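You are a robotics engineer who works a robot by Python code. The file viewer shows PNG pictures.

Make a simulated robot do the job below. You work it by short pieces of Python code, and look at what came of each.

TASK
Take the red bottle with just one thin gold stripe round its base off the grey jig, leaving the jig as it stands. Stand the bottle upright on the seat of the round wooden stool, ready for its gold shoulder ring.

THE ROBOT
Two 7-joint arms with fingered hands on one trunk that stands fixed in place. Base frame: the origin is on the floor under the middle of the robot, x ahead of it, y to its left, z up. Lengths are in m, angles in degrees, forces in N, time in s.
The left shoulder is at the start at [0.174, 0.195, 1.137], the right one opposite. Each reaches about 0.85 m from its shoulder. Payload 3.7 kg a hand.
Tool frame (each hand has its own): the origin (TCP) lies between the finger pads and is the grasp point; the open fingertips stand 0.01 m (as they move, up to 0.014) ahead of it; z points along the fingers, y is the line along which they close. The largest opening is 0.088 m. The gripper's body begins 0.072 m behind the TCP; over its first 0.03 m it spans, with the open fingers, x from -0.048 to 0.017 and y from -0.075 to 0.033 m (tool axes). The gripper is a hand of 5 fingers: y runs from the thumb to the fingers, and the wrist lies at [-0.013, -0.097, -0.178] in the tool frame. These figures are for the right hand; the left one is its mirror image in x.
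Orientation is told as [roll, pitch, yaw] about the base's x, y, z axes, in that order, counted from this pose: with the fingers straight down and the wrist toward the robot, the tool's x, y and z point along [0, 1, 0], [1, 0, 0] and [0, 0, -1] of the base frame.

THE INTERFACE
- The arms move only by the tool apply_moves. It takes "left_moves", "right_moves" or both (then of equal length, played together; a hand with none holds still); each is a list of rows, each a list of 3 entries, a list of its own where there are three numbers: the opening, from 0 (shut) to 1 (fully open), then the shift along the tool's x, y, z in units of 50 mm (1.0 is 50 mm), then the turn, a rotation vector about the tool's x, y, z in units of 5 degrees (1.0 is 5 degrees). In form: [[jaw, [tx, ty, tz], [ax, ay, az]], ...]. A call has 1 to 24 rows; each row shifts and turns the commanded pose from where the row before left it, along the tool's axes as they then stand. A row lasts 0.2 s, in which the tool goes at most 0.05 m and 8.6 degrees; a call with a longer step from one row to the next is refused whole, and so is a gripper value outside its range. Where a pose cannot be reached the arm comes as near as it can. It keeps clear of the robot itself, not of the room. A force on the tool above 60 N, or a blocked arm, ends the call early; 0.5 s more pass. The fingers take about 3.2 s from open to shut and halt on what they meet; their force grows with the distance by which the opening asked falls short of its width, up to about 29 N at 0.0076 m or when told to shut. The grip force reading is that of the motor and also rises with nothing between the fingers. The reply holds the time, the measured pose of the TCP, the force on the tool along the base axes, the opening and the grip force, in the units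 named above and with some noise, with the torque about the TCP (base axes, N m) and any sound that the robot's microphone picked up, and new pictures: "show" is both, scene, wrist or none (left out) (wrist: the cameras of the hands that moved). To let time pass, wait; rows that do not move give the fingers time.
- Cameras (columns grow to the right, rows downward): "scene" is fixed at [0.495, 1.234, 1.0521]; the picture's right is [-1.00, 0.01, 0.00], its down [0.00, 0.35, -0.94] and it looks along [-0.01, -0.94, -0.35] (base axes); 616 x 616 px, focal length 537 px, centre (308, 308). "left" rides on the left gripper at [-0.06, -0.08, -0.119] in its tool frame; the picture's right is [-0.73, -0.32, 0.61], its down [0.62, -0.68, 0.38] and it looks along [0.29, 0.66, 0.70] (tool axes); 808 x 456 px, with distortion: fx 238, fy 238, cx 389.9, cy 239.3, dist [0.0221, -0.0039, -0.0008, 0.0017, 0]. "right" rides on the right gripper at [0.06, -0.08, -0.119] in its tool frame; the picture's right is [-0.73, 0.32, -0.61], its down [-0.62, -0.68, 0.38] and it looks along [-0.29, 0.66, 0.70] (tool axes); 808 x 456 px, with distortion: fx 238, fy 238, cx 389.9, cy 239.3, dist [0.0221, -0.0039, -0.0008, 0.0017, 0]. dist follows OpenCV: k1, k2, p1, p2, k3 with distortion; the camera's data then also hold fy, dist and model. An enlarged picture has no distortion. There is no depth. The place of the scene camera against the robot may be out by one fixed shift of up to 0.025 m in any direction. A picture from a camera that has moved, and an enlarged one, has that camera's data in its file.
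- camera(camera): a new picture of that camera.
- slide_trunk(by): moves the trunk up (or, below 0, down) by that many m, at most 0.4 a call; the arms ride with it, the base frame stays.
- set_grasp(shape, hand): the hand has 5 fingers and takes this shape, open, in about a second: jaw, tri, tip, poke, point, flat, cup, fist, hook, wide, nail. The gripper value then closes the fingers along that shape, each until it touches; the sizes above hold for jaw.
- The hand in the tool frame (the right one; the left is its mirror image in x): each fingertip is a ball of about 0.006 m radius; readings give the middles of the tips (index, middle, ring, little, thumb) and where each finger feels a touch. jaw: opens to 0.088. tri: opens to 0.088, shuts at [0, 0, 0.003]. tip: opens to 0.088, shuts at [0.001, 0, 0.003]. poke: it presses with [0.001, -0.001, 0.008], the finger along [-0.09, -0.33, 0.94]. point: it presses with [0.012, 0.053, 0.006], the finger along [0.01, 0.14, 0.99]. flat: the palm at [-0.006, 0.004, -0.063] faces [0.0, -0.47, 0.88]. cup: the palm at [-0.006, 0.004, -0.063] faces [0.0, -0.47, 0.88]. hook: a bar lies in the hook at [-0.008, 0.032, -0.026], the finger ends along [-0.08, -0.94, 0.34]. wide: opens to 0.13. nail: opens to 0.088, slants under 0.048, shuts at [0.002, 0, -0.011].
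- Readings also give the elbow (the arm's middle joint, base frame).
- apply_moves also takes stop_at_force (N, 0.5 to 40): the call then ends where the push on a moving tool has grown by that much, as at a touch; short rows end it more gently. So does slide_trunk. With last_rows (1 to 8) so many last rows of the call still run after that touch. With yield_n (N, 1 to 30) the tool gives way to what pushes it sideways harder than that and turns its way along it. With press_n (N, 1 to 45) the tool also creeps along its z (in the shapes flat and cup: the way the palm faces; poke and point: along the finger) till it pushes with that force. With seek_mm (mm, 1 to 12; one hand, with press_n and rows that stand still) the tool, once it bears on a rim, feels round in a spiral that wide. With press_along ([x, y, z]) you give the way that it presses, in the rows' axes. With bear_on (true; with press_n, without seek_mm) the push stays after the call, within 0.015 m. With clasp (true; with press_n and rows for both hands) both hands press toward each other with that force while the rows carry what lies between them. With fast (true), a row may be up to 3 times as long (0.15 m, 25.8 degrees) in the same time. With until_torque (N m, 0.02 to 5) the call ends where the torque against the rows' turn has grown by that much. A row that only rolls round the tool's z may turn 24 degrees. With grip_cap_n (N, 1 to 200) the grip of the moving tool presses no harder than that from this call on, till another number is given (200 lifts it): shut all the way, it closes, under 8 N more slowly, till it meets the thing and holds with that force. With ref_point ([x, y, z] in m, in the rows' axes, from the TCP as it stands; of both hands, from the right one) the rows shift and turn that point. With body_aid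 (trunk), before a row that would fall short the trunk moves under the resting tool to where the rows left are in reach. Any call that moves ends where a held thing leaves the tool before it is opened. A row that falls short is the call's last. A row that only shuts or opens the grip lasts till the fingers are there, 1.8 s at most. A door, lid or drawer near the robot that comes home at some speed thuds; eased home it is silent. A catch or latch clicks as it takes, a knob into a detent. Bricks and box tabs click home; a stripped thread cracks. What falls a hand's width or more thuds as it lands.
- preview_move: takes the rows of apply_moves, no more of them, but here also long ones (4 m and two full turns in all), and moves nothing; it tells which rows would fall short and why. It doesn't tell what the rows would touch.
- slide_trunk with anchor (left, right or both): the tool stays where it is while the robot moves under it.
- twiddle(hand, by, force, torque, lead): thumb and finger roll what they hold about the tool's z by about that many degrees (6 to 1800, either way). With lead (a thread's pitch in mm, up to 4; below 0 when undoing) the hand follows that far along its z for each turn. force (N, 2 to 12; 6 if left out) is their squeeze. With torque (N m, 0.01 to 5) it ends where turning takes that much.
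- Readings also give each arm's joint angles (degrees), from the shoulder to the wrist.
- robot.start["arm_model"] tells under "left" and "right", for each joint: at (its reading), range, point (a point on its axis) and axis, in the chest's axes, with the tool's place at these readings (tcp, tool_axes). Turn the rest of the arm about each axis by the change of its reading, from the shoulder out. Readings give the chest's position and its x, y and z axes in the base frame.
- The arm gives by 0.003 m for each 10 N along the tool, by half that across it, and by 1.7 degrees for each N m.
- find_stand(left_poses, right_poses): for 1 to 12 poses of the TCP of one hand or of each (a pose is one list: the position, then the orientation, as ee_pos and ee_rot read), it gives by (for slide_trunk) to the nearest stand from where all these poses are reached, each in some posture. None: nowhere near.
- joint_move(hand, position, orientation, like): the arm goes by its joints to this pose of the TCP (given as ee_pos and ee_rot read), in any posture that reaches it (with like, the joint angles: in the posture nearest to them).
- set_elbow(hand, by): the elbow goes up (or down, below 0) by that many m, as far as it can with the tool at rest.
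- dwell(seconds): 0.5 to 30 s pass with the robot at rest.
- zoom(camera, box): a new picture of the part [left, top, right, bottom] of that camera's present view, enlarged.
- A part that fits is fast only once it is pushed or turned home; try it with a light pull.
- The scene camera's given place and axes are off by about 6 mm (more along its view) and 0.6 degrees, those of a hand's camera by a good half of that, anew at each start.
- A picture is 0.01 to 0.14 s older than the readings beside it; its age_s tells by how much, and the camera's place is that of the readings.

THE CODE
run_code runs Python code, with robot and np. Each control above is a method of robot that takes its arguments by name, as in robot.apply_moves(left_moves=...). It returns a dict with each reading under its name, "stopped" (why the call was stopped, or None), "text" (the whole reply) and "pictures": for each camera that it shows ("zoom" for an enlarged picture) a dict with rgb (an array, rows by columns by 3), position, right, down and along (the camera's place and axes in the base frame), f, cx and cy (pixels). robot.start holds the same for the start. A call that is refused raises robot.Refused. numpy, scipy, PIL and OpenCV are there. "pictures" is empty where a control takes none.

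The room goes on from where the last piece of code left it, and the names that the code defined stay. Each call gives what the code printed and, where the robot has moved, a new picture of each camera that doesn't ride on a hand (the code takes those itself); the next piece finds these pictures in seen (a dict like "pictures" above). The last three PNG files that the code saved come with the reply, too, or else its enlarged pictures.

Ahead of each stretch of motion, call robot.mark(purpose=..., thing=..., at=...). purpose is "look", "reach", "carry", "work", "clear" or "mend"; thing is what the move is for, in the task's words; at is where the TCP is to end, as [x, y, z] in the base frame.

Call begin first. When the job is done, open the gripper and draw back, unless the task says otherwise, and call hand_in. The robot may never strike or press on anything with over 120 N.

Request:
begin()

```text
The code runs in /workdir/runs/start0.
time_s: 0.0
left_ee_pos: [0.3809, 0.477, 1.069]
left_ee_rot: [-0.1, 0.0, -0.1]
left_wrist_force: [-0.5, 0.4, -0.4]
left_wrist_torque: [0.0, 0.01, 0.0]
left_gripper_width: 0.0876
left_grip_force: 0.1
left_shape: jaw
left_fingertips: [[-0.0052, 0.0492, 0.002], [0.0089, 0.0504, 0.0029], [0.0228, 0.0501, 0.0002], [0.0362, 0.0481, -0.0157], [0.0006, -0.0504, 0.0006]]
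left_joint angles: [1.6, 56.4, 78.8, 128.5, 85.9, -110.9, 5.7]
left_elbow: [0.1175, 0.4887, 0.9891]
right_ee_pos: [0.6002, 0.0926, 1.1215]
right_ee_rot: [0.0, 0.0, -0.2]
right_wrist_force: [-0.4, -0.5, 0.5]
right_wrist_torque: [-0.01, 0.01, -0.03]
right_gripper_width: 0.0877
right_grip_force: 0.0
right_shape: jaw
right_fingertips: [[0.005, 0.0489, 0.0019], [-0.0095, 0.0503, 0.0028], [-0.0228, 0.0506, 0.0003], [-0.0354, 0.0485, -0.0159], [-0.0001, -0.0496, 0.0012]]
right_joint angles: [131.6, 9.7, -79.5, 99.7, -108.7, 99.8, -93.4]
right_elbow: [0.4902, -0.2213, 1.2369]
trunk travel left (down, up): [-0.16, 0.256]
chest position: [0.156, 0.0004, 1.145]
chest axes: [[0.9075, -0.0002, -0.42], [0.0002, 1.0, 0.0], [0.42, -0.0001, 0.9075]]
at 0 s; pictures: scene
```

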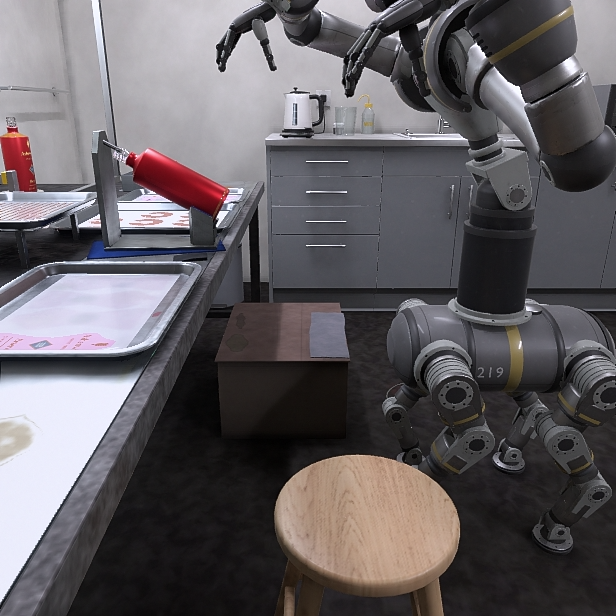

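```python
from PIL import Image
import json
print({k:v for k,v in robot.start.items() if k not in('pictures','text')})
def save(p,name):
    Image.fromarray(np.asarray(p['rgb']).astype(np.uint8)).save(name)
def info(p): return {k:v for k,v in p.items() if k!='rgb'}
S0=robot.start['pictures']['scene']; print(info(S0))
z=robot.zoom(camera='scene',box=[70,100,250,280]); Z0=z['pictures']['zoom']; save(Z0,'z0.png'); print(info(Z0), Z0['rgb'].shape)
L0=robot.camera(camera='left')['pictures']['left']; save(L0,'l0.png'); print(info(L0))
R0=robot.camera(camera='right')['pictures']['right']; save(R0,'r0.png'); print(info(R0))
```

```text
{'stopped': None, 'time_s': 0.0, 'left_ee_pos': [0.3809, 0.477, 1.069], 'left_ee_rot': [-0.1, 0.0, -0.1], 'left_wrist_force': [-0.5, 0.4, -0.4], 'left_wrist_torque': [0.0, 0.01, 0.0], 'left_gripper_width': 0.0876, 'left_grip_force': 0.1, 'left_shape': 'jaw', 'left_fingertips': [[-0.0052, 0.0492, 0.002], [0.0089, 0.0504, 0.0029], [0.0228, 0.0501, 0.0002], [0.0362, 0.0481, -0.0157], [0.0006, -0.0504, 0.0006]], 'left_joint angles': [1.6, 56.4, 78.8, 128.5, 85.9, -110.9, 5.7], 'left_elbow': [0.1175, 0.4887, 0.9891], 'right_ee_pos': [0.6002, 0.0926, 1.1215], 'right_ee_rot': [0.0, 0.0, -0.2], 'right_wrist_force': [-0.4, -0.5, 0.5], 'right_wrist_torque': [-0.01, 0.01, -0.03], 'right_gripper_width': 0.0877, 'right_grip_force': 0.0, 'right_shape': 'jaw', 'right_fingertips': [[0.005, 0.0489, 0.0019], [-0.0095, 0.0503, 0.0028], [-0.0228, 0.0506, 0.0003], [-0.0354, 0.0485, -0.0159], [-0.0001, -0.0496, 0.0012]], 'right_joint angles': [131.6, 9.7, -79.5, 99.7, -108.7, 99.8, -93.4], 'right_elbow': [0.4902, -0.2213, 1.2369], 'trunk travel left (down, up)': [-0.16, 0.256], 'chest position': [0.156, 0.0004, 1.145], 'chest axes': [[0.9075, -0.0002, -0.42], [0.0002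, 1.0, 0.0], [0.42, -0.0001, 0.9075]], 'arm_model': {'left': {'at': [1.61, 56.38, 78.82, 128.45, 85.86, -110.91, 5.68], 'range': [[-66.0, 170.0], [-23.0, 147.0], [-147.0, 147.0], [2.0, 144.0], [-164.0, 164.0], [-115.0, 115.0], [-172.0, 172.0]], 'point': [[0.02, 0.125, 0.0], [0.02, 0.195, 0.0], [0.0216, 0.2781, -0.0553], [0.0303, 0.4884, -0.1595], [0.0461, 0.509, -0.0601], [0.072, 0.4897, 0.1463], [0.1205, 0.4897, 0.1204]], 'axis': [[0.0, -1.0, 0.0], [0.9996, 0.0, 0.0281], [-0.0156, -0.8328, 0.5534], [0.9852, -0.1073, -0.1338], [-0.1241, 0.0925, -0.9879], [-0.047, -0.9951, -0.0873], [-0.8816, 0.0003, 0.472]], 'slides': [False, False, False, False, False, False, False], 'tcp': [0.2346, 0.4771, 0.0256], 'tool_axes': [[0.0003, 1.0, 0.0], [0.9075, -0.0003, 0.42], [0.42, -0.0001, -0.9075]]}, 'right': {'at': [131.62, 9.66, -79.48, 99.71, -108.73, 99.83, -93.36], 'range': [[-66.0, 170.0], [-23.0, 147.0], [-147.0, 147.0], [2.0, 144.0], [-164.0, 164.0], [-115.0, 115.0], [-172.0, 172.0]], 'point': [[0.02, -0.125, 0.0], [0.02, -0.195, 0.0], [0.0936, -0.2118, 0.0654], [0.2653, -0.2218, 0.2253], [0.2751, -0.1251, 0.2589], [0.2496, 0.0803, 0.2865], [0.2981, 0.0803, 0.2605]], 'axis': [[0.0, -1.0, 0.0], [0.6642, 0.0, -0.7475], [0.7369, -0.1679, 0.6548], [-0.676, -0.1799, 0.7146], [-0.1222, 0.9837, 0.1321], [-0.4712, 0.0596, -0.88], [0.8815, -0.0007, -0.4721]], 'slides': [False, False, False, False, False, False, False], 'tcp': [0.4122, 0.0928, 0.1658], 'tool_axes': [[0.0011, 1.0, 0.0006], [0.9076, -0.0013, 0.4199], [0.4199, 0.0001, -0.9076]]}}}
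{'position': array([0.495 , 1.234 , 1.0521]), 'right': array([-0.9999,  0.0111,  0.    ]), 'down': array([ 0.0039,  0.3463, -0.9381]), 'along': array([-0.0104, -0.9381, -0.3463]), 'f': 536.7, 'cx': 308.0, 'cy': 308.0, 'age_s': 0.041}
{'position': array([0.495 , 1.234 , 1.0521]), 'right': array([-0.9999,  0.0111,  0.    ]), 'down': array([ 0.0039,  0.3463, -0.9381]), 'along': array([-0.0104, -0.9381, -0.3463]), 'f': 1836.7, 'cx': 814.5, 'cy': 711.8, 'age_s': 0.041} (616, 616, 3)
{'position': array([0.2995, 0.416 , 1.1874]), 'right': array([-0.323 , -0.7265, -0.6065]), 'down': array([-0.6811,  0.6233, -0.384 ]), 'along': array([ 0.6571,  0.2891, -0.6962]), 'f': 238.0, 'cx': 389.9, 'cy': 239.3, 'fy': 238.0, 'dist': array([ 0.0221, -0.0039, -0.0008,  0.0017,  0.    ]), 'model': 'radial', 'age_s': 0.021}
{'position': array([0.5186, 0.1532, 1.2412]), 'right': array([ 0.3211, -0.7271,  0.6068]), 'down': array([-0.6831, -0.6216, -0.3833]), 'along': array([ 0.6559, -0.2914, -0.6963]), 'f': 238.0, 'cx': 389.9, 'cy': 239.3, 'fy': 238.0, 'dist': array([ 0.0221, -0.0039, -0.0008,  0.0017,  0.    ]), 'model': 'radial', 'age_s': 0.028}
at 0 s; pictures: z0.png, l0.png, r0.png
```

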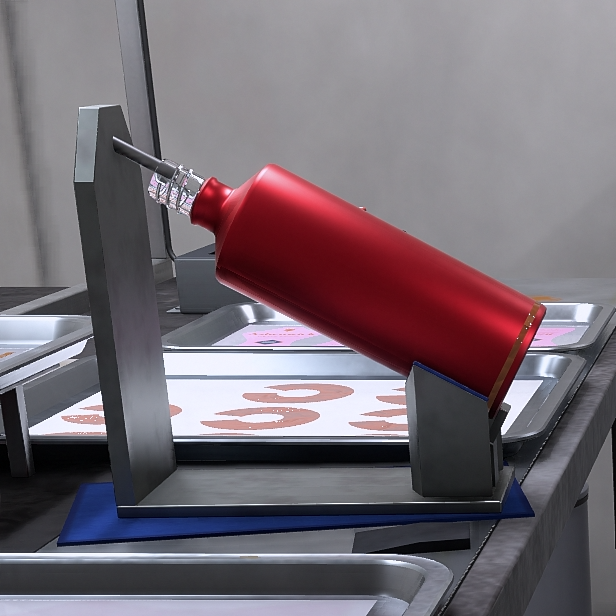

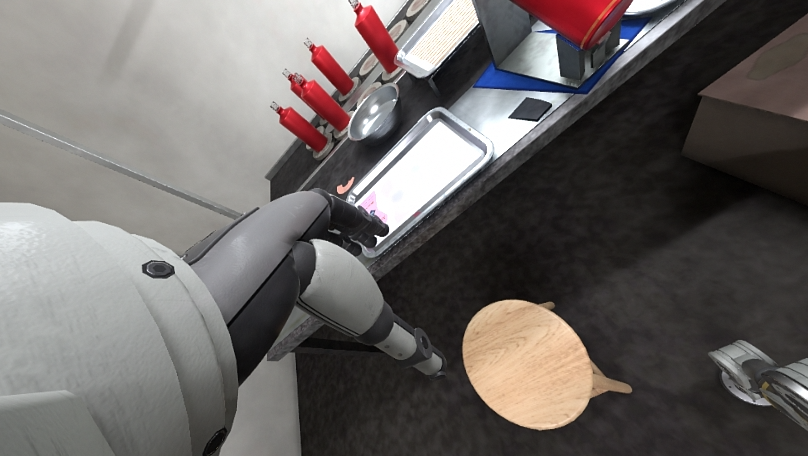

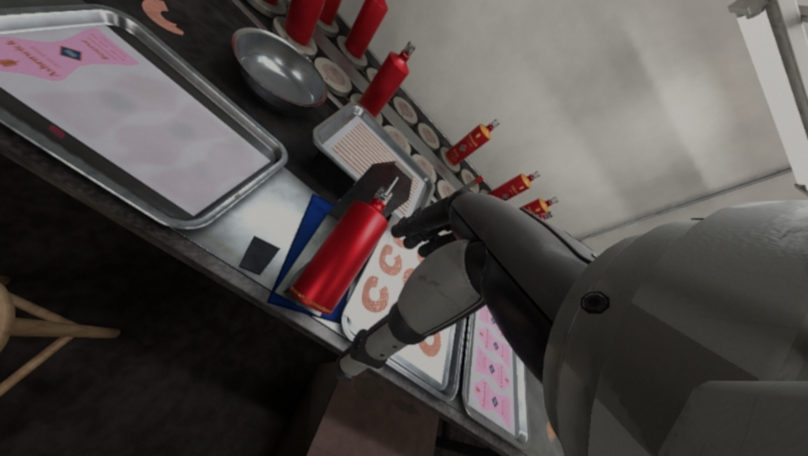

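```python
def zoom(cam,box,name):
    p=robot.zoom(camera=cam,box=box)['pictures']['zoom']; save(p,name); return p
Z1=zoom('scene',[85,120,155,190],'z1.png')
Z2=zoom('scene',[170,175,250,255],'z2.png')
Z3=zoom('right',[255,150,435,330],'z3.png')
print(info(Z1),info(Z2),info(Z3),Z3['rgb'].shape)
```

```text
{'position': array([0.495 , 1.234 , 1.0521]), 'right': array([-0.9999,  0.0111,  0.    ]), 'down': array([ 0.0039,  0.3463, -0.9381]), 'along': array([-0.0104, -0.9381, -0.3463]), 'f': 4723.1, 'cx': 1962.4, 'cy': 1654.4, 'age_s': 0.041} {'position': array([0.495 , 1.234 , 1.0521]), 'right': array([-0.9999,  0.0111,  0.    ]), 'down': array([ 0.0039,  0.3463, -0.9381]), 'along': array([-0.0104, -0.9381, -0.3463]), 'f': 4132.7, 'cx': 1062.6, 'cy': 1024.1, 'age_s': 0.041} {'position': array([0.5186, 0.1532, 1.2412]), 'right': array([ 0.3211, -0.7271,  0.6068]), 'down': array([-0.6831, -0.6216, -0.3833]), 'along': array([ 0.6559, -0.2914, -0.6963]), 'f': 603.9, 'cx': 517.3, 'cy': 225.5, 'age_s': 0.028} (455, 808, 3)
at 0 s; pictures: z1.png, z2.png, z3.png
```

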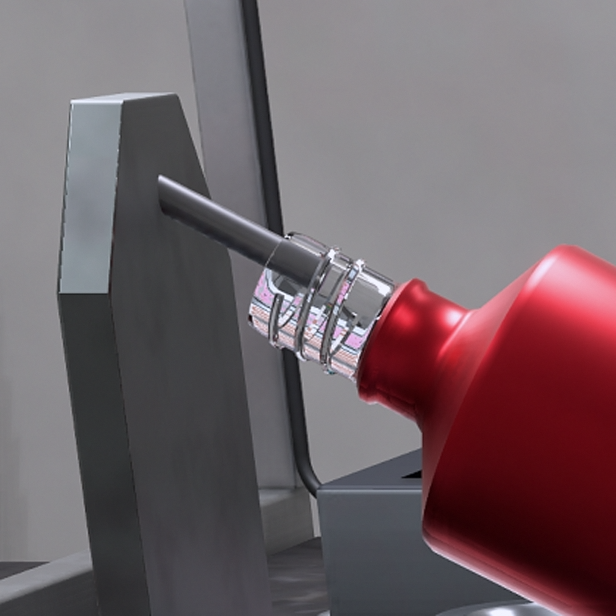

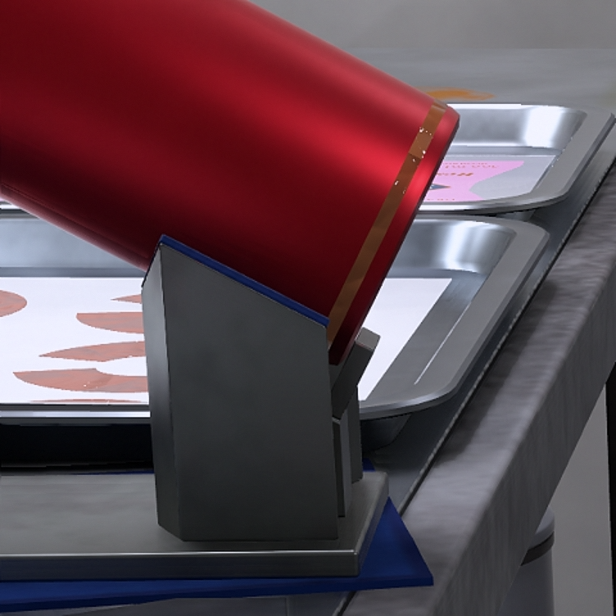

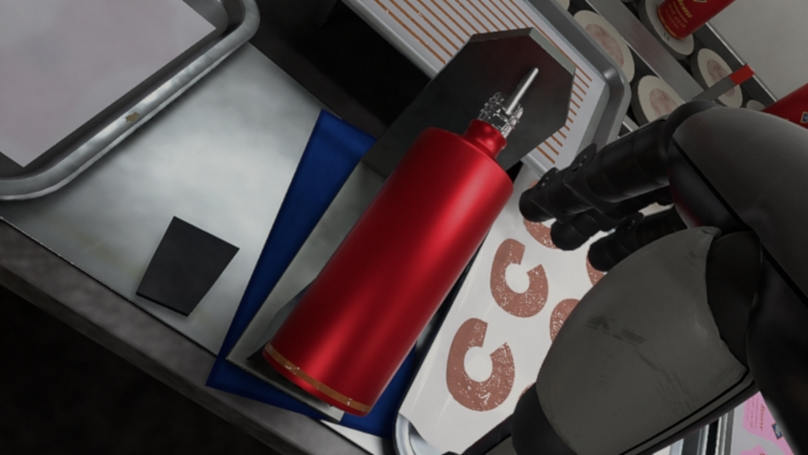

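```python
Z4=zoom('right',[355,165,425,225],'z4.png')
Z5=zoom('right',[270,270,360,330],'z5.png')
Z6=zoom('left',[470,0,660,107],'z6.png')
print(info(Z4),info(Z5),info(Z6))
```

```text
{'position': array([0.5186, 0.1532, 1.2412]), 'right': array([ 0.3211, -0.7271,  0.6068]), 'down': array([-0.6831, -0.6216, -0.3833]), 'along': array([ 0.6559, -0.2914, -0.6963]), 'f': 1811.7, 'cx': 403.3, 'cy': 564.1, 'age_s': 0.028} {'position': array([0.5186, 0.1532, 1.2412]), 'right': array([ 0.3211, -0.7271,  0.6068]), 'down': array([-0.6831, -0.6216, -0.3833]), 'along': array([ 0.6559, -0.2914, -0.6963]), 'f': 1809.2, 'cx': 971.7, 'cy': -232.8, 'age_s': 0.028} {'position': array([0.2995, 0.416 , 1.1874]), 'right': array([-0.323 , -0.7265, -0.6065]), 'down': array([-0.6811,  0.6233, -0.384 ]), 'along': array([ 0.6571,  0.2891, -0.6962]), 'f': 1025.7, 'cx': -328.4, 'cy': 1008.2, 'age_s': 0.021}
at 0 s; pictures: z4.png, z5.png, z6.png
```

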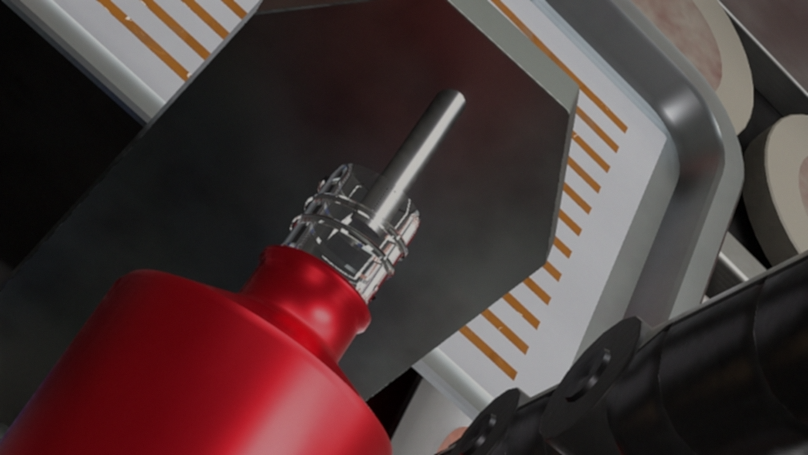

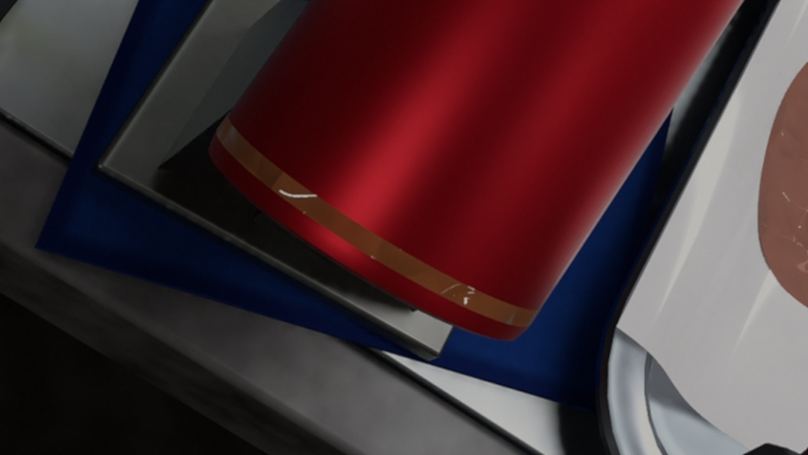

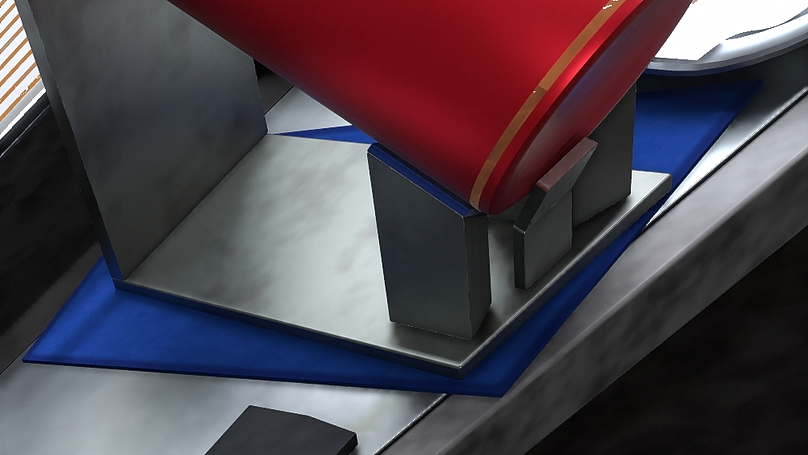

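```python
import cv2
from scipy.spatial.transform import Rotation as Rot
from scipy.optimize import least_squares
np.set_printoptions(precision=4,suppress=True)
def ray(p,u,v):
    x=(u-p['cx'])/p['f']; y=(v-p['cy'])/p.get('fy',p['f'])
    if 'dist' in p and p['dist'] is not None:
        K=np.array([[p['f'],0,p['cx']],[0,p['fy'],p['cy']],[0,0,1.]])
        x,y=cv2.undistortPoints(np.array([[[u,v]]],float),K,np.array(p['dist'],float))[0,0]
    d=x*np.array(p['right'])+y*np.array(p['down'])+np.array(p['along'])
    return np.array(p['position'],float),d/np.linalg.norm(d)
def proj(p,P):
    P=np.atleast_2d(P)-np.array(p['position'])
    c=np.stack([P@p['right'],P@p['down'],P@p['along']],1)
    if 'dist' in p and p['dist'] is not None:
        K=np.array([[p['f'],0,p['cx']],[0,p['fy'],p['cy']],[0,0,1.]])
        return cv2.projectPoints(c,np.zeros(3),np.zeros(3),K,np.array(p['dist'],float))[0][:,0]
    return np.stack([p['cx']+p['f']*c[:,0]/c[:,2],p['cy']+p['f']*c[:,1]/c[:,2]],1)
def tri(obs):
    A=np.zeros((3,3));b=np.zeros(3);rs=[ray(*o) for o in obs]
    for o,d in rs:
        M=np.eye(3)-np.outer(d,d);A+=M;b+=M@o
    P=np.linalg.solve(A,b)
    return P,[round(float(np.linalg.norm(np.cross(P-o,d))),4) for o,d in rs]
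def onz(p,u,v,z):
    o,d=ray(p,u,v); return o+d*(z-o[2])/d[2]
pts={'peg':[(Z1,160,194),(Z4,451,101)],
'mat1':[(Z2,433,585),(Z5,36,246),(Z6,503,396)],
'pl1':[(Z2,357,553),(Z5,100,166),(Z6,461,367)],
'pl2':[(Z2,386,472),(Z5,437,353),(Z6,669,175)],
'mat2':[(Z0,57,545),(Z3,322,110),(Z6,23,360)],
'in1':[(Z0,133,505),(Z3,361,161),(Z6,124,279)],
'top-y':[(Z1,177,93),(Z4,570,112)],
'top+y':[(Z1,122,100),(Z3,530,33)],
'sh+y':[(Z1,108,293),(Z3,472,42)],
}
for k,o in pts.items():
    print(k,*tri(o), tri(o[1:]) if len(o)>2 else '')
```

```text
peg [0.8959 0.0865 0.9861] [0.0057, 0.0057] 
mat1 [0.6527 0.1201 0.7684] [0.0044, 0.0027, 0.0024] (array([0.6517, 0.1197, 0.7653]), [0.001, 0.001])
pl1 [0.673  0.1205 0.7774] [0.0046, 0.0029, 0.0024] (array([0.6721, 0.1199, 0.774 ]), [0.0011, 0.0011])
pl2 [0.6785 0.0255 0.7787] [0.0045, 0.0028, 0.0025] (array([0.6779, 0.0244, 0.7752]), [0.0011, 0.0011])
mat2 [0.9201 0.1909 0.7682] [0.0065, 0.0058, 0.001] (array([0.9153, 0.191 , 0.7682]), [0.0025, 0.0025])
in1 [0.894  0.1333 0.7778] [0.0066, 0.0056, 0.0013] (array([0.8896, 0.1336, 0.7773]), [0.0023, 0.0023])
top-y [0.8965 0.0652 1.0074] [0.0058, 0.0058] 
top+y [0.8946 0.1081 1.0077] [0.0053, 0.0053] 
sh+y [0.8942 0.1328 0.9678] [0.0052, 0.0052]
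at 0 s; pictures: none, as the robot has not moved
```

```python
Z7=zoom('scene',[195,0,295,100],'z7.png')
Z8=zoom('scene',[330,10,440,120],'z8.png')
Z9=zoom('scene',[260,416,480,616],'z9.png')
R_0=np.array([[0,1,0],[1,0,0],[0,0,-1.]]).T
def Rof(rpy): return Rot.from_euler('xyz',rpy,degrees=True).as_matrix()@R_0
def rpyof(R): return Rot.from_matrix(R@R_0.T).as_euler('xyz',degrees=True)
st=robot.start
def tips(r,h): return np.array(r[h+'_ee_pos'])+np.array(r[h+'_fingertips'])@Rof(r[h+'_ee_rot']).T
print(proj(Z7,tips(st,'right')));print(proj(Z8,tips(st,'left')))
```

```text
[[166.7447 448.4265]
 [168.9884 454.4429]
 [173.4815 448.6044]
 [182.6884 396.721 ]
 [480.4398 447.1949]]
[[115.5223 492.0479]
 [115.3409 495.0493]
 [122.1046 481.1992]
 [138.3633 402.6644]
 [541.7096 485.2296]]
at 0 s; pictures: z7.png, z8.png, z9.png
```

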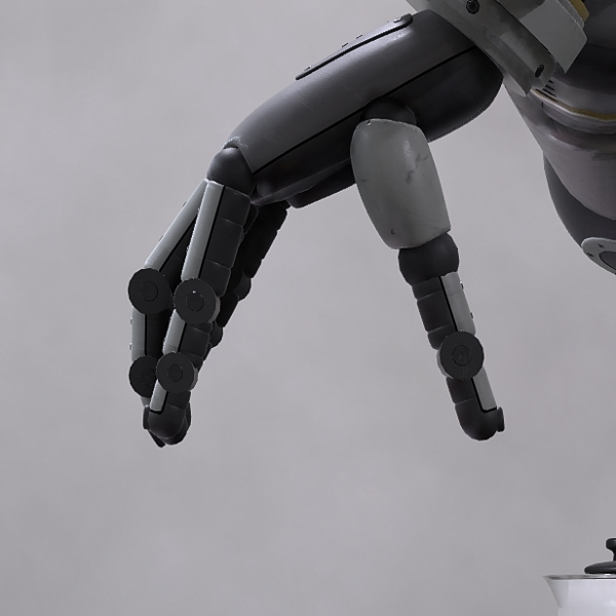

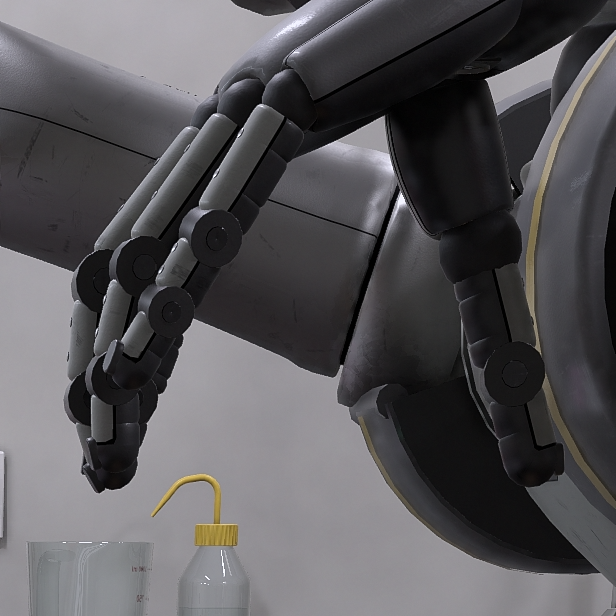

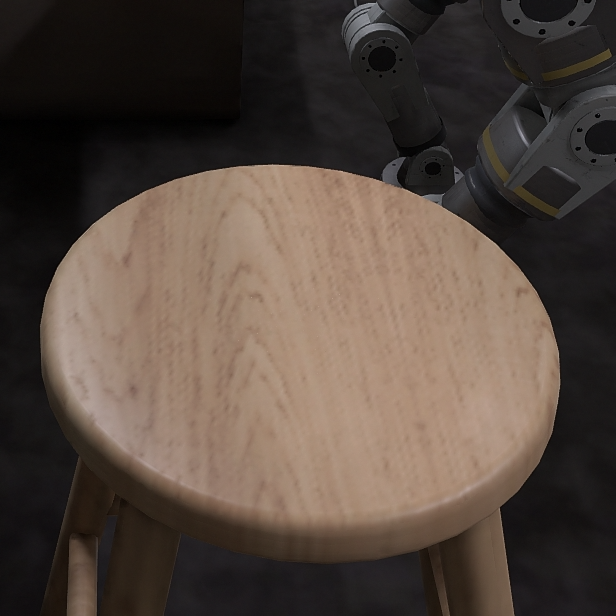

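```python
Z10=zoom('right',[300,200,480,400],'z10.png')
Z11=zoom('left',[320,195,480,395],'z11.png')
Z12=zoom('left',[440,285,650,445],'z12.png')
print(proj(Z10,tips(st,'right')));print(proj(Z11,tips(st,'left')))
```

```text
[[429.4458  66.8721]
 [458.2699  91.4862]
 [489.2019 111.4608]
 [547.0915 121.5645]
 [319.421  365.5606]]
[[353.0308  77.7609]
 [325.1463 102.1011]
 [292.9143 124.1605]
 [233.5806 135.8908]
 [459.3623 384.8714]]
at 0 s; pictures: z10.png, z11.png, z12.png
```

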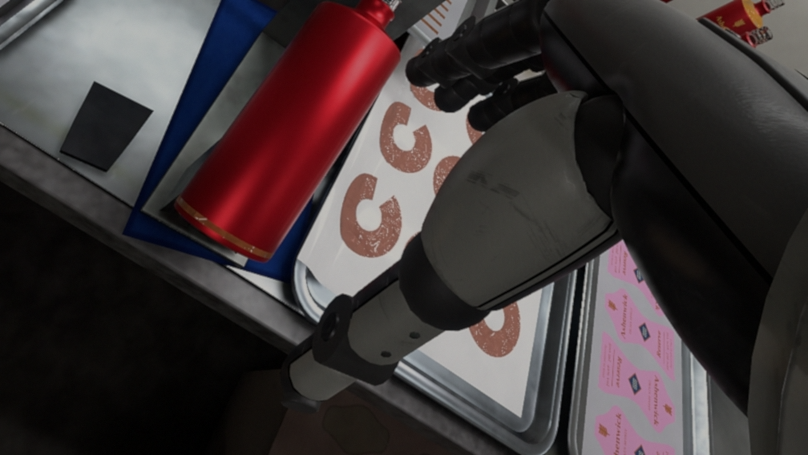

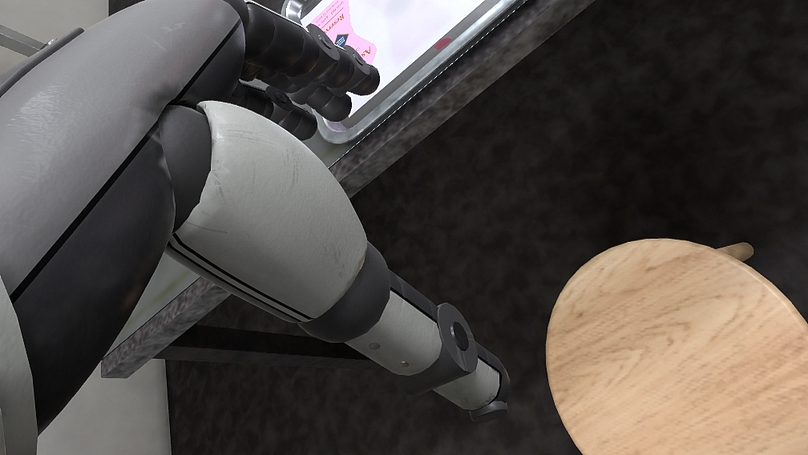

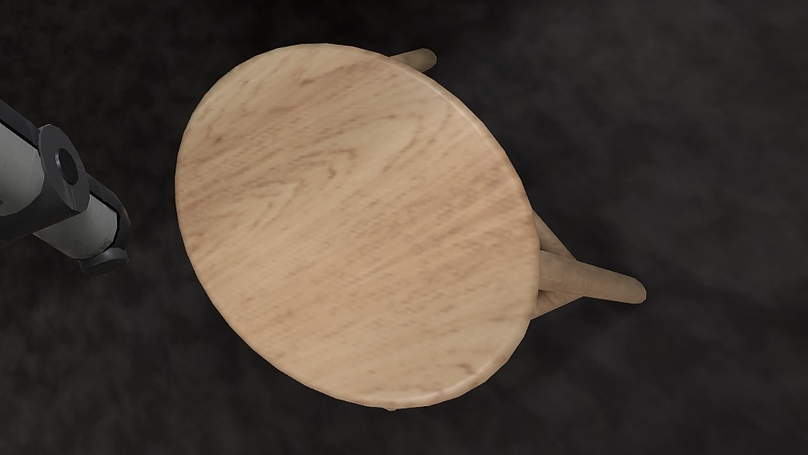

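```python
camof={}
for p in (S0,Z0,Z1,Z2,Z7,Z8,Z9): camof[id(p)]=0
for p in (R0,Z3,Z4,Z5,Z10): camof[id(p)]=1
for p in (L0,Z6,Z11,Z12): camof[id(p)]=2
def corr(p,c):
    # c: offset in camera axes (3), rotvec in camera axes (3)
    A=np.stack([p['right'],p['down'],p['along']],1)
    q={k:v for k,v in p.items()}
    q['position']=np.array(p['position'])+A@c[:3]
    B=A@Rot.from_rotvec(c[3:]).as_matrix()
    q['right'],q['down'],q['along']=B[:,0],B[:,1],B[:,2]
    return q
pts['box1']=[(S0,215,361),(L0,698,94)]
names=list(pts)
TR=tips(st,'right');TL=tips(st,'left')
known=[(Z7,478,421,TR[4]),(Z7,167,421,TR[0]),(Z8,528,461,TL[4]),(Z8,128,367,TL[3]),
(Z10,421,71,TR[0]),(Z10,449,96,TR[1]),(Z10,482,117,TR[2]),(Z10,305,375,TR[4]),
(Z11,363,79,TL[0]),(Z11,335,105,TL[1]),(Z11,302,125,TL[2]),(Z11,482,388,TL[4])]
# stool silhouette pts
sS=[(41,320),(60,265),(100,220),(160,183),(220,168),(280,164),(350,172),(420,195),(480,230),(530,280),(555,335)]
sL=[(176,180),(190,118),(230,71),(280,48),(330,43),(380,54),(440,84),(490,134),(525,190),(540,260),(528,328),(490,380),(440,403),(340,403),(290,378),(240,336),(200,278),(182,230)]
def res(x):
    C=x[:18].reshape(3,6); P=x[18:18+3*len(names)].reshape(-1,3); s=x[-4:]
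    r=[]
    for k,n in enumerate(names):
        for p,u,v in pts[n]:
            o,d=ray(corr(p,C[camof[id(p)]]),u,v)
            r+=list(np.cross(P[k]-o,d)/(0.003 if n=='box1' else 0.0008))
    for p,u,v,T in known:
        o,d=ray(corr(p,C[camof[id(p)]]),u,v); r+=list(np.cross(T-o,d)/0.0015)
    for p,S in ((Z9,sS),(Z12,sL)):
        q=corr(p,C[camof[id(p)]])
        for u,v in S:
            r.append((np.linalg.norm(onz(q,u,v,s[2])[:2]-s[:2])-s[3])/0.002)
    r+=list(C[0,:3]/0.012)+list(C[0,3:]/np.radians(0.5))
    for i in (1,2): r+=list(C[i,:3]/0.003)+list(C[i,3:]/np.radians(0.3))
    return np.array(r)
x0=np.concatenate([np.zeros(18)]+[tri(pts[n])[0] for n in names]+[[0.4,0.6,0.5,0.14]])
sol=least_squares(res,x0); x=sol.x; CC=x[:18].reshape(3,6)
print(sol.cost); print(CC[:,:3],np.degrees(CC[:,3:]))
PP=dict(zip(names,x[18:-4].reshape(-1,3)))
for n in names: print(n,PP[n])
stool=x[-4:];print('stool',stool)
print(np.sqrt(np.diag(np.linalg.inv(sol.jac.T@sol.jac)))[[18,19,20,-4,-3,-2,-1]])
```

```text
8.6447651472907
[[ 0.0043  0.0063 -0.0032]
 [ 0.0025 -0.001  -0.0007]
 [-0.0039 -0.001  -0.0001]] [[-0.1553 -0.1236 -0.1748]
 [ 0.2714  0.1105  0.1949]
 [-0.1785  0.188   0.1651]]
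peg [0.902  0.0839 0.9813]
mat1 [0.6564 0.1185 0.7607]
pl1 [0.677  0.1188 0.7698]
pl2 [0.683  0.0218 0.7705]
mat2 [0.9265 0.1904 0.7617]
in1 [0.9004 0.1319 0.771 ]
top-y [0.9027 0.0621 1.0028]
top+y [0.9004 0.1058 1.0033]
sh+y [0.9    0.1311 0.963 ]
box1 [ 0.7713 -0.2978  0.2962]
stool [0.3916 0.5477 0.4461 0.1449]
[0.0022 0.0018 0.0016 0.0023 0.0026 0.0042 0.001 ]
at 0 s; pictures: none, as the robot has not moved
```

```python
def cc(p,cam=None): return corr(p,CC[camof[id(p)] if cam is None else cam])
def redmask(p):
    a=p['rgb'].astype(float); return (a[...,0]>1.7*a[...,1]+6)&(a[...,0]>1.5*a[...,2]+6)
edge=[]
m=redmask(Z0)
from scipy import ndimage as ni
def big(m):
    m=ni.binary_opening(m,iterations=1); l,n=ni.label(m); s=ni.sum(m,l,range(1,n+1)); return ni.binary_fill_holes(l==1+np.argmax(s))
m=big(redmask(Z0))
for u in (290,310,330,345,385,420,450,480,510): edge.append((Z0,u,np.where(m[:,u])[0].min()-0.5))
for u in (235,260,290,320,350,380,400): edge.append((Z0,u,np.where(m[:,u])[0].max()+0.5))
m=big(redmask(Z3))
for v in (160,190,220,250,280,310): edge.append((Z3,np.where(m[v])[0].min()-.5,v))
for v in (210,230,270,300,330,360,390): edge.append((Z3,np.where(m[v])[0].max()+.5,v))
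m=big(redmask(Z6))
for u in (200,240,280,320,360): edge.append((Z6,u,np.where(m[:,u])[0].max()+.5))
print([(e[1],e[2]) for e in edge])
def axis(x): 
    az,el=x[2],x[3]; return np.array([0.75,x[0],x[1]]),np.array([np.cos(el)*np.cos(az),np.cos(el)*np.sin(az),np.sin(el)])
def rb(x):
    c,a=axis(x); r=[]
    for p,u,v in edge:
        o,d=ray(cc(p),u,v); n=np.cross(a,d); n/=np.linalg.norm(n); r.append(abs((c-o)@n)-x[4])
    return np.array(r)*1000
s=least_squares(rb,[0.075,0.88,0.05,0.5,0.04],loss='soft_l1'); c,a=axis(s.x); Rb=s.x[4]
print(s.x,np.degrees(s.x[2:4]),rb(s.x))
def along(p,u,v):
    o,d=ray(cc(p),u,v); t=np.linalg.lstsq(np.stack([a,-d],1),o-c,rcond=None)[0]; return t[0],np.linalg.norm(c+a*t[0]-o-d*t[1])
for n,o in dict(base=(Z2,461,113),sh=(Z1,566,244),neck0=(Z1,472,310),neck1=(Z1,415,278),mouth_t=(Z1,291,231),mouth_b=(Z1,247,318),baseR=(Z5,208,150),baseR2=(Z5,522,337),mouthR=(Z4,345,163),mouthR2=(Z4,418,207)).items(): print(n,along(*o))
print('peg',(PP['peg']-c)@a, PP['peg']-c-((PP['peg']-c)@a)*a)
```

```text
[(290, np.float64(172.5)), (310, np.float64(182.5)), (330, np.float64(193.5)), (345, np.float64(201.5)), (385, np.float64(222.5)), (420, np.float64(240.5)), (450, np.float64(256.5)), (480, np.float64(272.5)), (510, np.float64(288.5)), (235, np.float64(286.5)), (260, np.float64(299.5)), (290, np.float64(314.5)), (320, np.float64(330.5)), (350, np.float64(345.5)), (380, np.float64(359.5)), (400, np.float64(370.5)), (np.float64(400.5), 160), (np.float64(380.5), 190), (np.float64(358.5), 220), (np.float64(336.5), 250), (np.float64(315.5), 280), (np.float64(293.5), 310), (np.float64(499.5), 210), (np.float64(486.5), 230), (np.float64(460.5), 270), (np.float64(440.5), 300), (np.float64(420.5), 330), (np.float64(400.5), 360), (np.float64(380.5), 390), (200, np.float64(19.5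)), (240, np.float64(46.5)), (280, np.float64(68.5)), (320, np.float64(94.5)), (360, np.float64(121.5))]
[0.0752 0.8931 0.0659 0.4988 0.0386] [ 3.7749 28.5787] [-0.0321  0.2472 -0.01   -0.0691 -0.047   0.1767  0.0577 -0.0622 -0.1832
 -0.1146  0.0598 -0.0593  0.3728  0.2539 -0.4226  0.0536  0.5146 -0.349
 -0.1074  0.1274 -0.17    0.0594  0.0833  0.1553  0.2952  0.1077 -0.0747
 -0.2524 -0.4254  0.5725  0.6791 -0.4113 -0.5306 -0.4145]
base (np.float64(-0.09385037808801944), np.float64(0.03906223057838002))
sh (np.float64(0.09038213505124196), np.float64(0.03826859343919928))
neck0 (np.float64(0.10321808529328383), np.float64(0.0142922186394548))
neck1 (np.float64(0.11763635962712946), np.float64(0.014782579263778078))
mouth_t (np.float64(0.14665375331402714), np.float64(0.011161530427577213))
mouth_b (np.float64(0.14737810167525853), np.float64(0.011623839573823107))
baseR (np.float64(-0.09402054816367712), np.float64(0.03867300659906648))
baseR2 (np.float64(-0.09298672876355912), np.float64(0.04013954896375672))
mouthR (np.float64(0.14730985037574057), np.float64(0.010627630537029633))
mouthR2 (np.float64(0.14913249191113612), np.float64(0.010393056906155437))
peg 0.1758355115061894 [-0.0021 -0.0014  0.004 ]
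at 0 s; pictures: none, as the robot has not moved
```

```python
Z13=zoom('scene',[198,205,233,240],'z13.png');camof[id(Z13)]=0
Z14=zoom('left',[555,15,635,75],'z14.png');camof[id(Z14)]=2
Z15=zoom('scene',[100,135,140,175],'z15.png');camof[id(Z15)]=0
```

```text
at 0 s; pictures: z13.png, z14.png, z15.png
```

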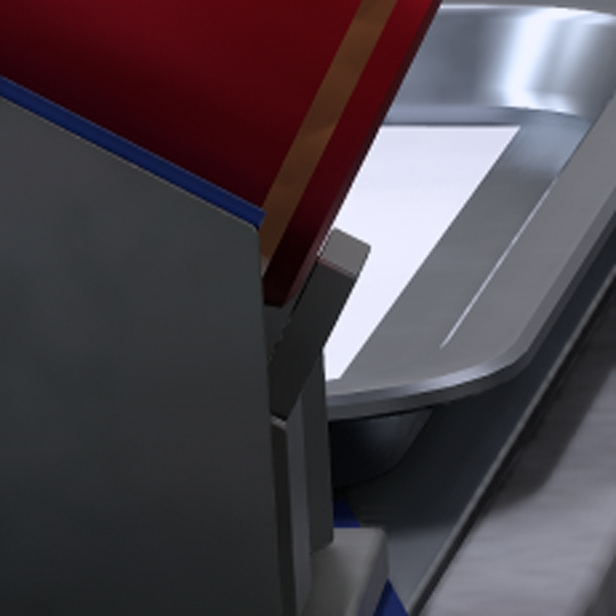

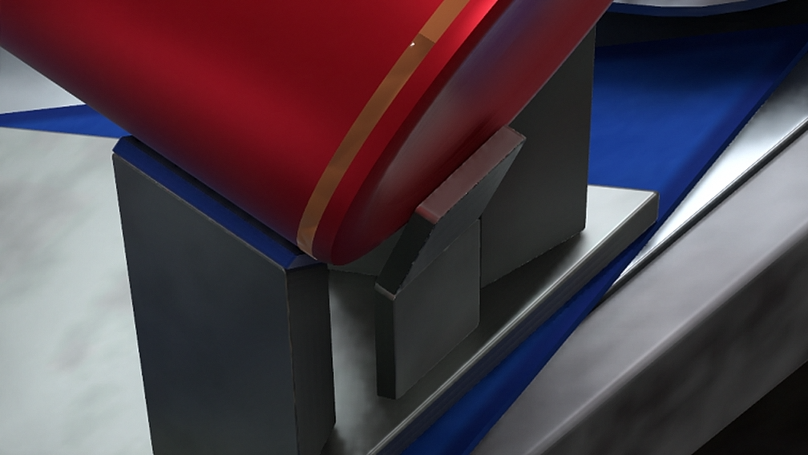

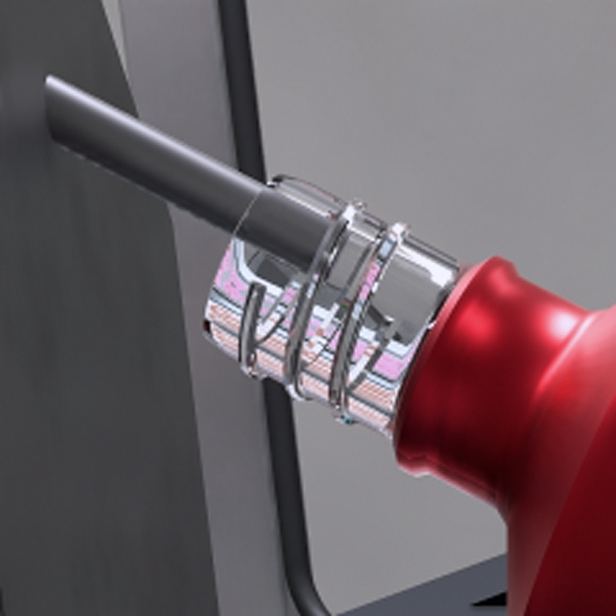

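```python
side=np.cross([0,0,1],a);side/=np.linalg.norm(side); up=np.cross(a,side)
B0=c+a*(-0.095)
BF=np.stack([a,side,up],1)
def inB(P): return (P-B0)@BF
def T2(*obs):
    P,e=tri([(cc(p),u,v) for p,u,v in obs]); return P,inB(P),e
print('B0',B0,a,side,up)
print('lip +y in',T2((Z13,319,258),(Z14,417,209)))
print('lip +y out',T2((Z13,357,278),(Z14,435,223)))
print('lip -y in',T2((Z13,335,228),(Z14,506,126)))
print('lip -y out',T2((Z13,371,247),(Z14,525,139)))
print('crad rear',T2((Z13,258,229),(Z14,286,270)))
print('crad front',T2((Z2,161,245),(Z14,113,153)))
def onplane(p,u,v,P0,n):
    o,d=ray(cc(p),u,v); return o+d*((P0-o)@n)/(d@n)
for n,uv in dict(pegroot_t=(50,75),pegroot_b=(52,143),peg_t=(267,185),peg_b=(235,236),end_t=(335,220),end_b=(305,272),m_t=(277,173),m_b=(202,332),neck_t=(460,262),neck_b=(392,435)).items(): print(n,inB(onplane(Z15,*uv,B0,side)))
for n,uv in dict(root_l=(437,94),root_r=(465,103),e_l=(364,203),e_r=(388,220),end=(372,228)).items(): print(n,inB(onplane(Z4,*uv,B0+up*0.005,up)))
```

```text
B0 [0.6668 0.0697 0.8477] [0.8763 0.0578 0.4784] [-0.0658  0.9978  0.    ] [-0.4773 -0.0315  0.8782]
lip +y in (array([0.6798, 0.0811, 0.8211]), array([-0.0006,  0.0105, -0.0299]), [0.0002, 0.0002])
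lip +y out (array([0.6749, 0.0813, 0.8186]), array([-0.0061,  0.011 , -0.0298]), [0.0, 0.0])
lip -y in (array([0.6808, 0.0601, 0.8212]), array([-0.001 , -0.0105, -0.0297]), [0.0002, 0.0002])
lip -y out (array([0.6761, 0.0601, 0.8187]), array([-0.0063, -0.0102, -0.0296]), [0.0, 0.0])
crad rear (array([0.6833, 0.1079, 0.8303]), array([ 0.0084,  0.0371, -0.0244]), [0.0001, 0.0001])
crad front (array([0.7265, 0.1104, 0.8535]), array([ 0.0575,  0.0367, -0.0247]), [0.0001, 0.0001])
pegroot_t [ 0.2721 -0.      0.0089]
pegroot_b [0.2687 0.     0.0009]
peg_t [ 0.242  -0.      0.0092]
peg_b [0.2432 0.     0.0011]
end_t [ 0.2325 -0.      0.0093]
end_b [ 0.2334 -0.      0.0011]
m_t [ 0.2414 -0.      0.0113]
m_b [ 0.2424 -0.     -0.0126]
neck_t [ 0.216 -0.     0.012]
neck_b [ 0.2153 -0.     -0.0133]
root_l [0.2694 0.0027 0.005 ]
root_r [ 0.2727 -0.0045  0.005 ]
e_l [0.2346 0.0023 0.005 ]
e_r [ 0.2352 -0.005   0.005 ]
end [ 0.2309 -0.0029  0.005 ]
at 0 s; pictures: none, as the robot has not moved
```

```python
def graspR(phi):
    ph=np.radians(phi); X=-a; Y=np.cos(ph)*side-np.sin(ph)*up; Z=np.cross(X,Y); return np.stack([X,Y,Z],1)
def placeR(yaw):
    y=np.radians(yaw); X=np.array([0,0,-1.]); Z=np.array([np.cos(y),np.sin(y),0]); return np.stack([X,np.cross(Z,X),Z],1)
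def pose6(P,R): return [float(v) for v in list(P)+list(rpyof(R))]
for phi in (0,15,30,45):
    Rg=graspR(phi); Pg=B0+a*0.113+Rg[:,2]*0.011
    print(phi,np.array(pose6(Pg,Rg)),robot.find_stand(left_poses=[pose6(Pg,Rg),pose6(Pg-Rg[:,2]*0.09,Rg)])['text'])
for yaw in (-20,0,20,40,60,80):
    Rp=placeR(yaw); Pp=np.array([stool[0],stool[1],0.45+0.113])+Rp[:,2]*0.011
    print(yaw,np.array(pose6(Pp,Rp)),robot.find_stand(left_poses=[pose6(Pp,Rp)])['text'])
```

```text
0 [  0.771    0.0766   0.8921 -28.5787   0.      93.7749] by: 0.0
15 [  0.771    0.0737   0.8924 -29.4209  13.1373  86.4707] by: None
30 [  0.7707   0.071    0.8934 -32.1701  26.0452  78.3356] by: 0.1
45 [  0.77     0.0687   0.8949 -37.6097  38.3858  68.2101] by: 0.0
-20 [  0.402    0.5439   0.563  -90.       0.      70.    ] by: None
0 [  0.4026   0.5477   0.563  -90.       0.      90.    ] by: None
20 [  0.402    0.5515   0.563  -90.       0.     110.    ] by: None
40 [  0.4001   0.5548   0.563  -90.       0.     130.    ] by: None
60 [  0.3971   0.5572   0.563  -90.       0.     150.    ] by: None
80 [  0.3936   0.5585   0.563  -90.       0.     170.    ] by: None
at 0 s; pictures: scene
```

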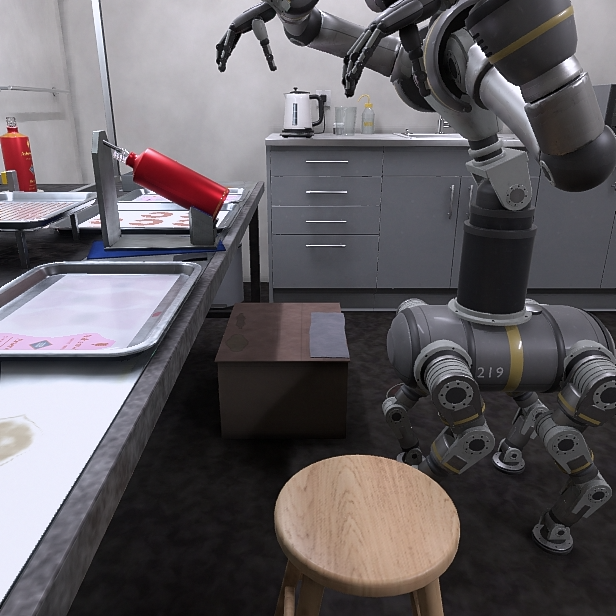

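```python
AM=st['arm_model']
def chest(r): return np.array(r['chest position']),np.array(r['chest axes']).T
def rodr(ax,t):
    K=np.array([[0,-ax[2],ax[1]],[ax[2],0,-ax[0]],[-ax[1],ax[0],0]]); return np.eye(3)+np.sin(t)*K+(1-np.cos(t))*K@K
AMn={h:dict(at=np.array(AM[h]['at']),pt=np.array(AM[h]['point']),ax=np.array([np.array(v)/np.linalg.norm(v) for v in AM[h]['axis']]),rg=np.array(AM[h]['range']),tcp=np.array(AM[h]['tcp']),ta=Rot.from_matrix(np.array(AM[h]['tool_axes']).T).as_matrix()) for h in AM}
def fk(h,q,ch):
    M=AMn[h]; R=ch[1].copy(); t=ch[0].copy(); P=[];A=[]
    for i in range(7):
        P.append(R@M['pt'][i]+t);A.append(R@M['ax'][i])
        Ri=rodr(M['ax'][i],np.radians(q[i]-M['at'][i]))
        t=t+R@(M['pt'][i]-Ri@M['pt'][i]); R=R@Ri
    return R@M['tcp']+t,R@M['ta'],np.array(P),np.array(A)
ch0=chest(st)
q0=np.array(st['left_joint angles'])
p,R,P,A=fk('left',q0,ch0); print(p,rpyof(R));print(P);print(A); print('in tool',(P[4:]-p)@R,A[4:]@R)
p,R,P,A=fk('left',np.zeros(7),(np.zeros(3),np.eye(3))); print(p,R);print(P);print(A)
def ik(h,Pt,Rt,ch,qi,w=1e-5,marg=0):
    rg=AMn[h]['rg']; lo,hi=rg[:,0]+marg,rg[:,1]-marg
    def f(q):
        p,R,_,_=fk(h,q,ch); return np.concatenate([p-Pt,0.3*Rot.from_matrix(R@Rt.T).as_rotvec(),w*(q-qi)])
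    def J(q):
        p,R,P,A=fk(h,q,ch); return np.vstack([np.cross(A,p-P).T*np.pi/180,0.3*A.T*np.pi/180,w*np.eye(7)])
    s=least_squares(f,np.clip(qi,lo+.01,hi-.01),jac=J,bounds=(lo,hi),max_nfev=80); return s.x,np.linalg.norm(s.fun[:6])
rng=np.random.default_rng(0)
def ikall(h,Pt,Rt,ch,n=20):
    rg=AMn[h]['rg']; out=[ik(h,Pt,Rt,ch,rng.uniform(rg[:,0],rg[:,1]),w=1e-7) for _ in range(n)]; return sorted(out,key=lambda o:o[1])
for yaw in (-20,0,20,40,60,80,100):
    Rp=placeR(yaw); Pp=np.array([stool[0],stool[1],0.45+0.113])+Rp[:,2]*0.011
    print(yaw,ikall('left',Pp,Rp,ch0,10)[0],ikall('left',Pp,Rp,(ch0[0]-[0,0,0.16],ch0[1]),10)[0])
```

```text
[0.3798 0.4771 1.0697] [ 0.0157  0.0151 -0.0918]
[[0.1742 0.1254 1.1366]
 [0.1742 0.1954 1.1366]
 [0.1524 0.2785 1.0858]
 [0.1166 0.4889 0.9876]
 [0.1728 0.5093 1.0712]
 [0.283  0.4897 1.2476]
 [0.3161 0.4897 1.2037]]
[[-0.0002 -1.      0.    ]
 [ 0.9189 -0.0002 -0.3945]
 [ 0.2181 -0.833   0.5084]
 [ 0.8376 -0.1076 -0.5356]
 [-0.5278  0.0939 -0.8442]
 [-0.0809 -0.9949 -0.0601]
 [-0.6016  0.0008  0.7988]]
in tool [[ 0.0319 -0.2071 -0.0014]
 [ 0.0126 -0.0969 -0.1778]
 [ 0.0126 -0.0637 -0.134 ]] [[ 0.0928 -0.5277  0.8443]
 [-0.9951 -0.0793  0.0598]
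 [ 0.     -0.6018 -0.7986]]
[-0.0095  0.1825 -0.8403] [[-0.0001  0.7987 -0.6018]
 [ 1.      0.0001 -0.    ]
 [ 0.0001 -0.6018 -0.7987]]
[[ 0.02    0.125   0.    ]
 [ 0.02    0.195   0.    ]
 [ 0.02    0.1949 -0.0998]
 [ 0.0501  0.195  -0.3328]
 [ 0.0201  0.195  -0.431 ]
 [ 0.0201  0.195  -0.6399]
 [ 0.0202  0.1951 -0.6949]]
[[ 0.     -1.      0.    ]
 [ 1.      0.      0.    ]
 [-0.     -0.0001  1.    ]
 [ 0.0001 -1.     -0.0001]
 [-0.     -0.0001  1.    ]
 [ 0.0001 -1.     -0.0001]
 [-0.0001 -0.      1.    ]]
-20 (array([  23.8917,   32.5692,  -51.1828,   10.7432, -111.8181,  -75.3304,
        -68.7062]), np.float64(0.020583755339657197)) (array([  48.7732,   72.9985, -117.0201,   78.8594,  114.4767,   93.667 ,
         86.8758]), np.float64(1.4113227964271926e-09))
0 (array([  20.7903,   20.6952,   20.1567,   18.2402, -162.2305,  -63.323 ,
        -76.5138]), np.float64(4.593990357930406e-09)) (array([ 17.491 ,  -9.3773,  71.8892,  88.8368, 110.5359, -37.7527,
       -20.3619]), np.float64(2.010846337506711e-09))
20 (array([ 30.023 ,  35.6817, -77.3627,  35.5189, 137.3471,  82.5379,
        79.9108]), np.float64(9.485600721568805e-09)) (array([ 57.0139, -15.1712, 115.8483,  93.7059,  82.962 , -53.7925,
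       -27.9182]), np.float64(1.2018999561894066e-09))
40 (array([27.7788,  3.8655, 47.0253, 34.2918, 36.6189, 56.5971, 68.3001]), np.float64(9.09677091985809e-10)) (array([  83.2754,   53.9813, -146.9739,   93.2252,   18.005 , -112.1259,
        -89.5844]), np.float64(4.5052679290464794e-10))
60 (array([  48.52  ,   18.3885, -128.461 ,   10.7423,   43.5574,  -82.0132,
       -108.0055]), np.float64(0.002122576716933404)) (array([  78.665 ,   54.7625, -129.9748,   87.379 , -148.4647,  114.7857,
         83.8706]), np.float64(4.235356154363077e-10))
80 (array([  52.4849,   19.6447, -110.2499,   10.7473,   43.6861,  -89.2835,
       -115.9896]), np.float64(0.025361933971894738)) (array([  19.8728,   28.2225,   -6.8435,   76.5335,  -51.1626, -114.8055,
       -157.8355]), np.float64(6.858370726127671e-10))
100 (array([  59.5324,   13.7571,  144.7789,   10.7327,  163.7309,  -87.9443,
       -122.487 ]), np.float64(0.05470552850313222)) (array([  79.9268,   46.1983, -123.0723,   60.3776, -111.27  ,  115.    ,
         77.7399]), np.float64(1.2911201972537567e-09))
at 0 s; pictures: none, as the robot has not moved
```

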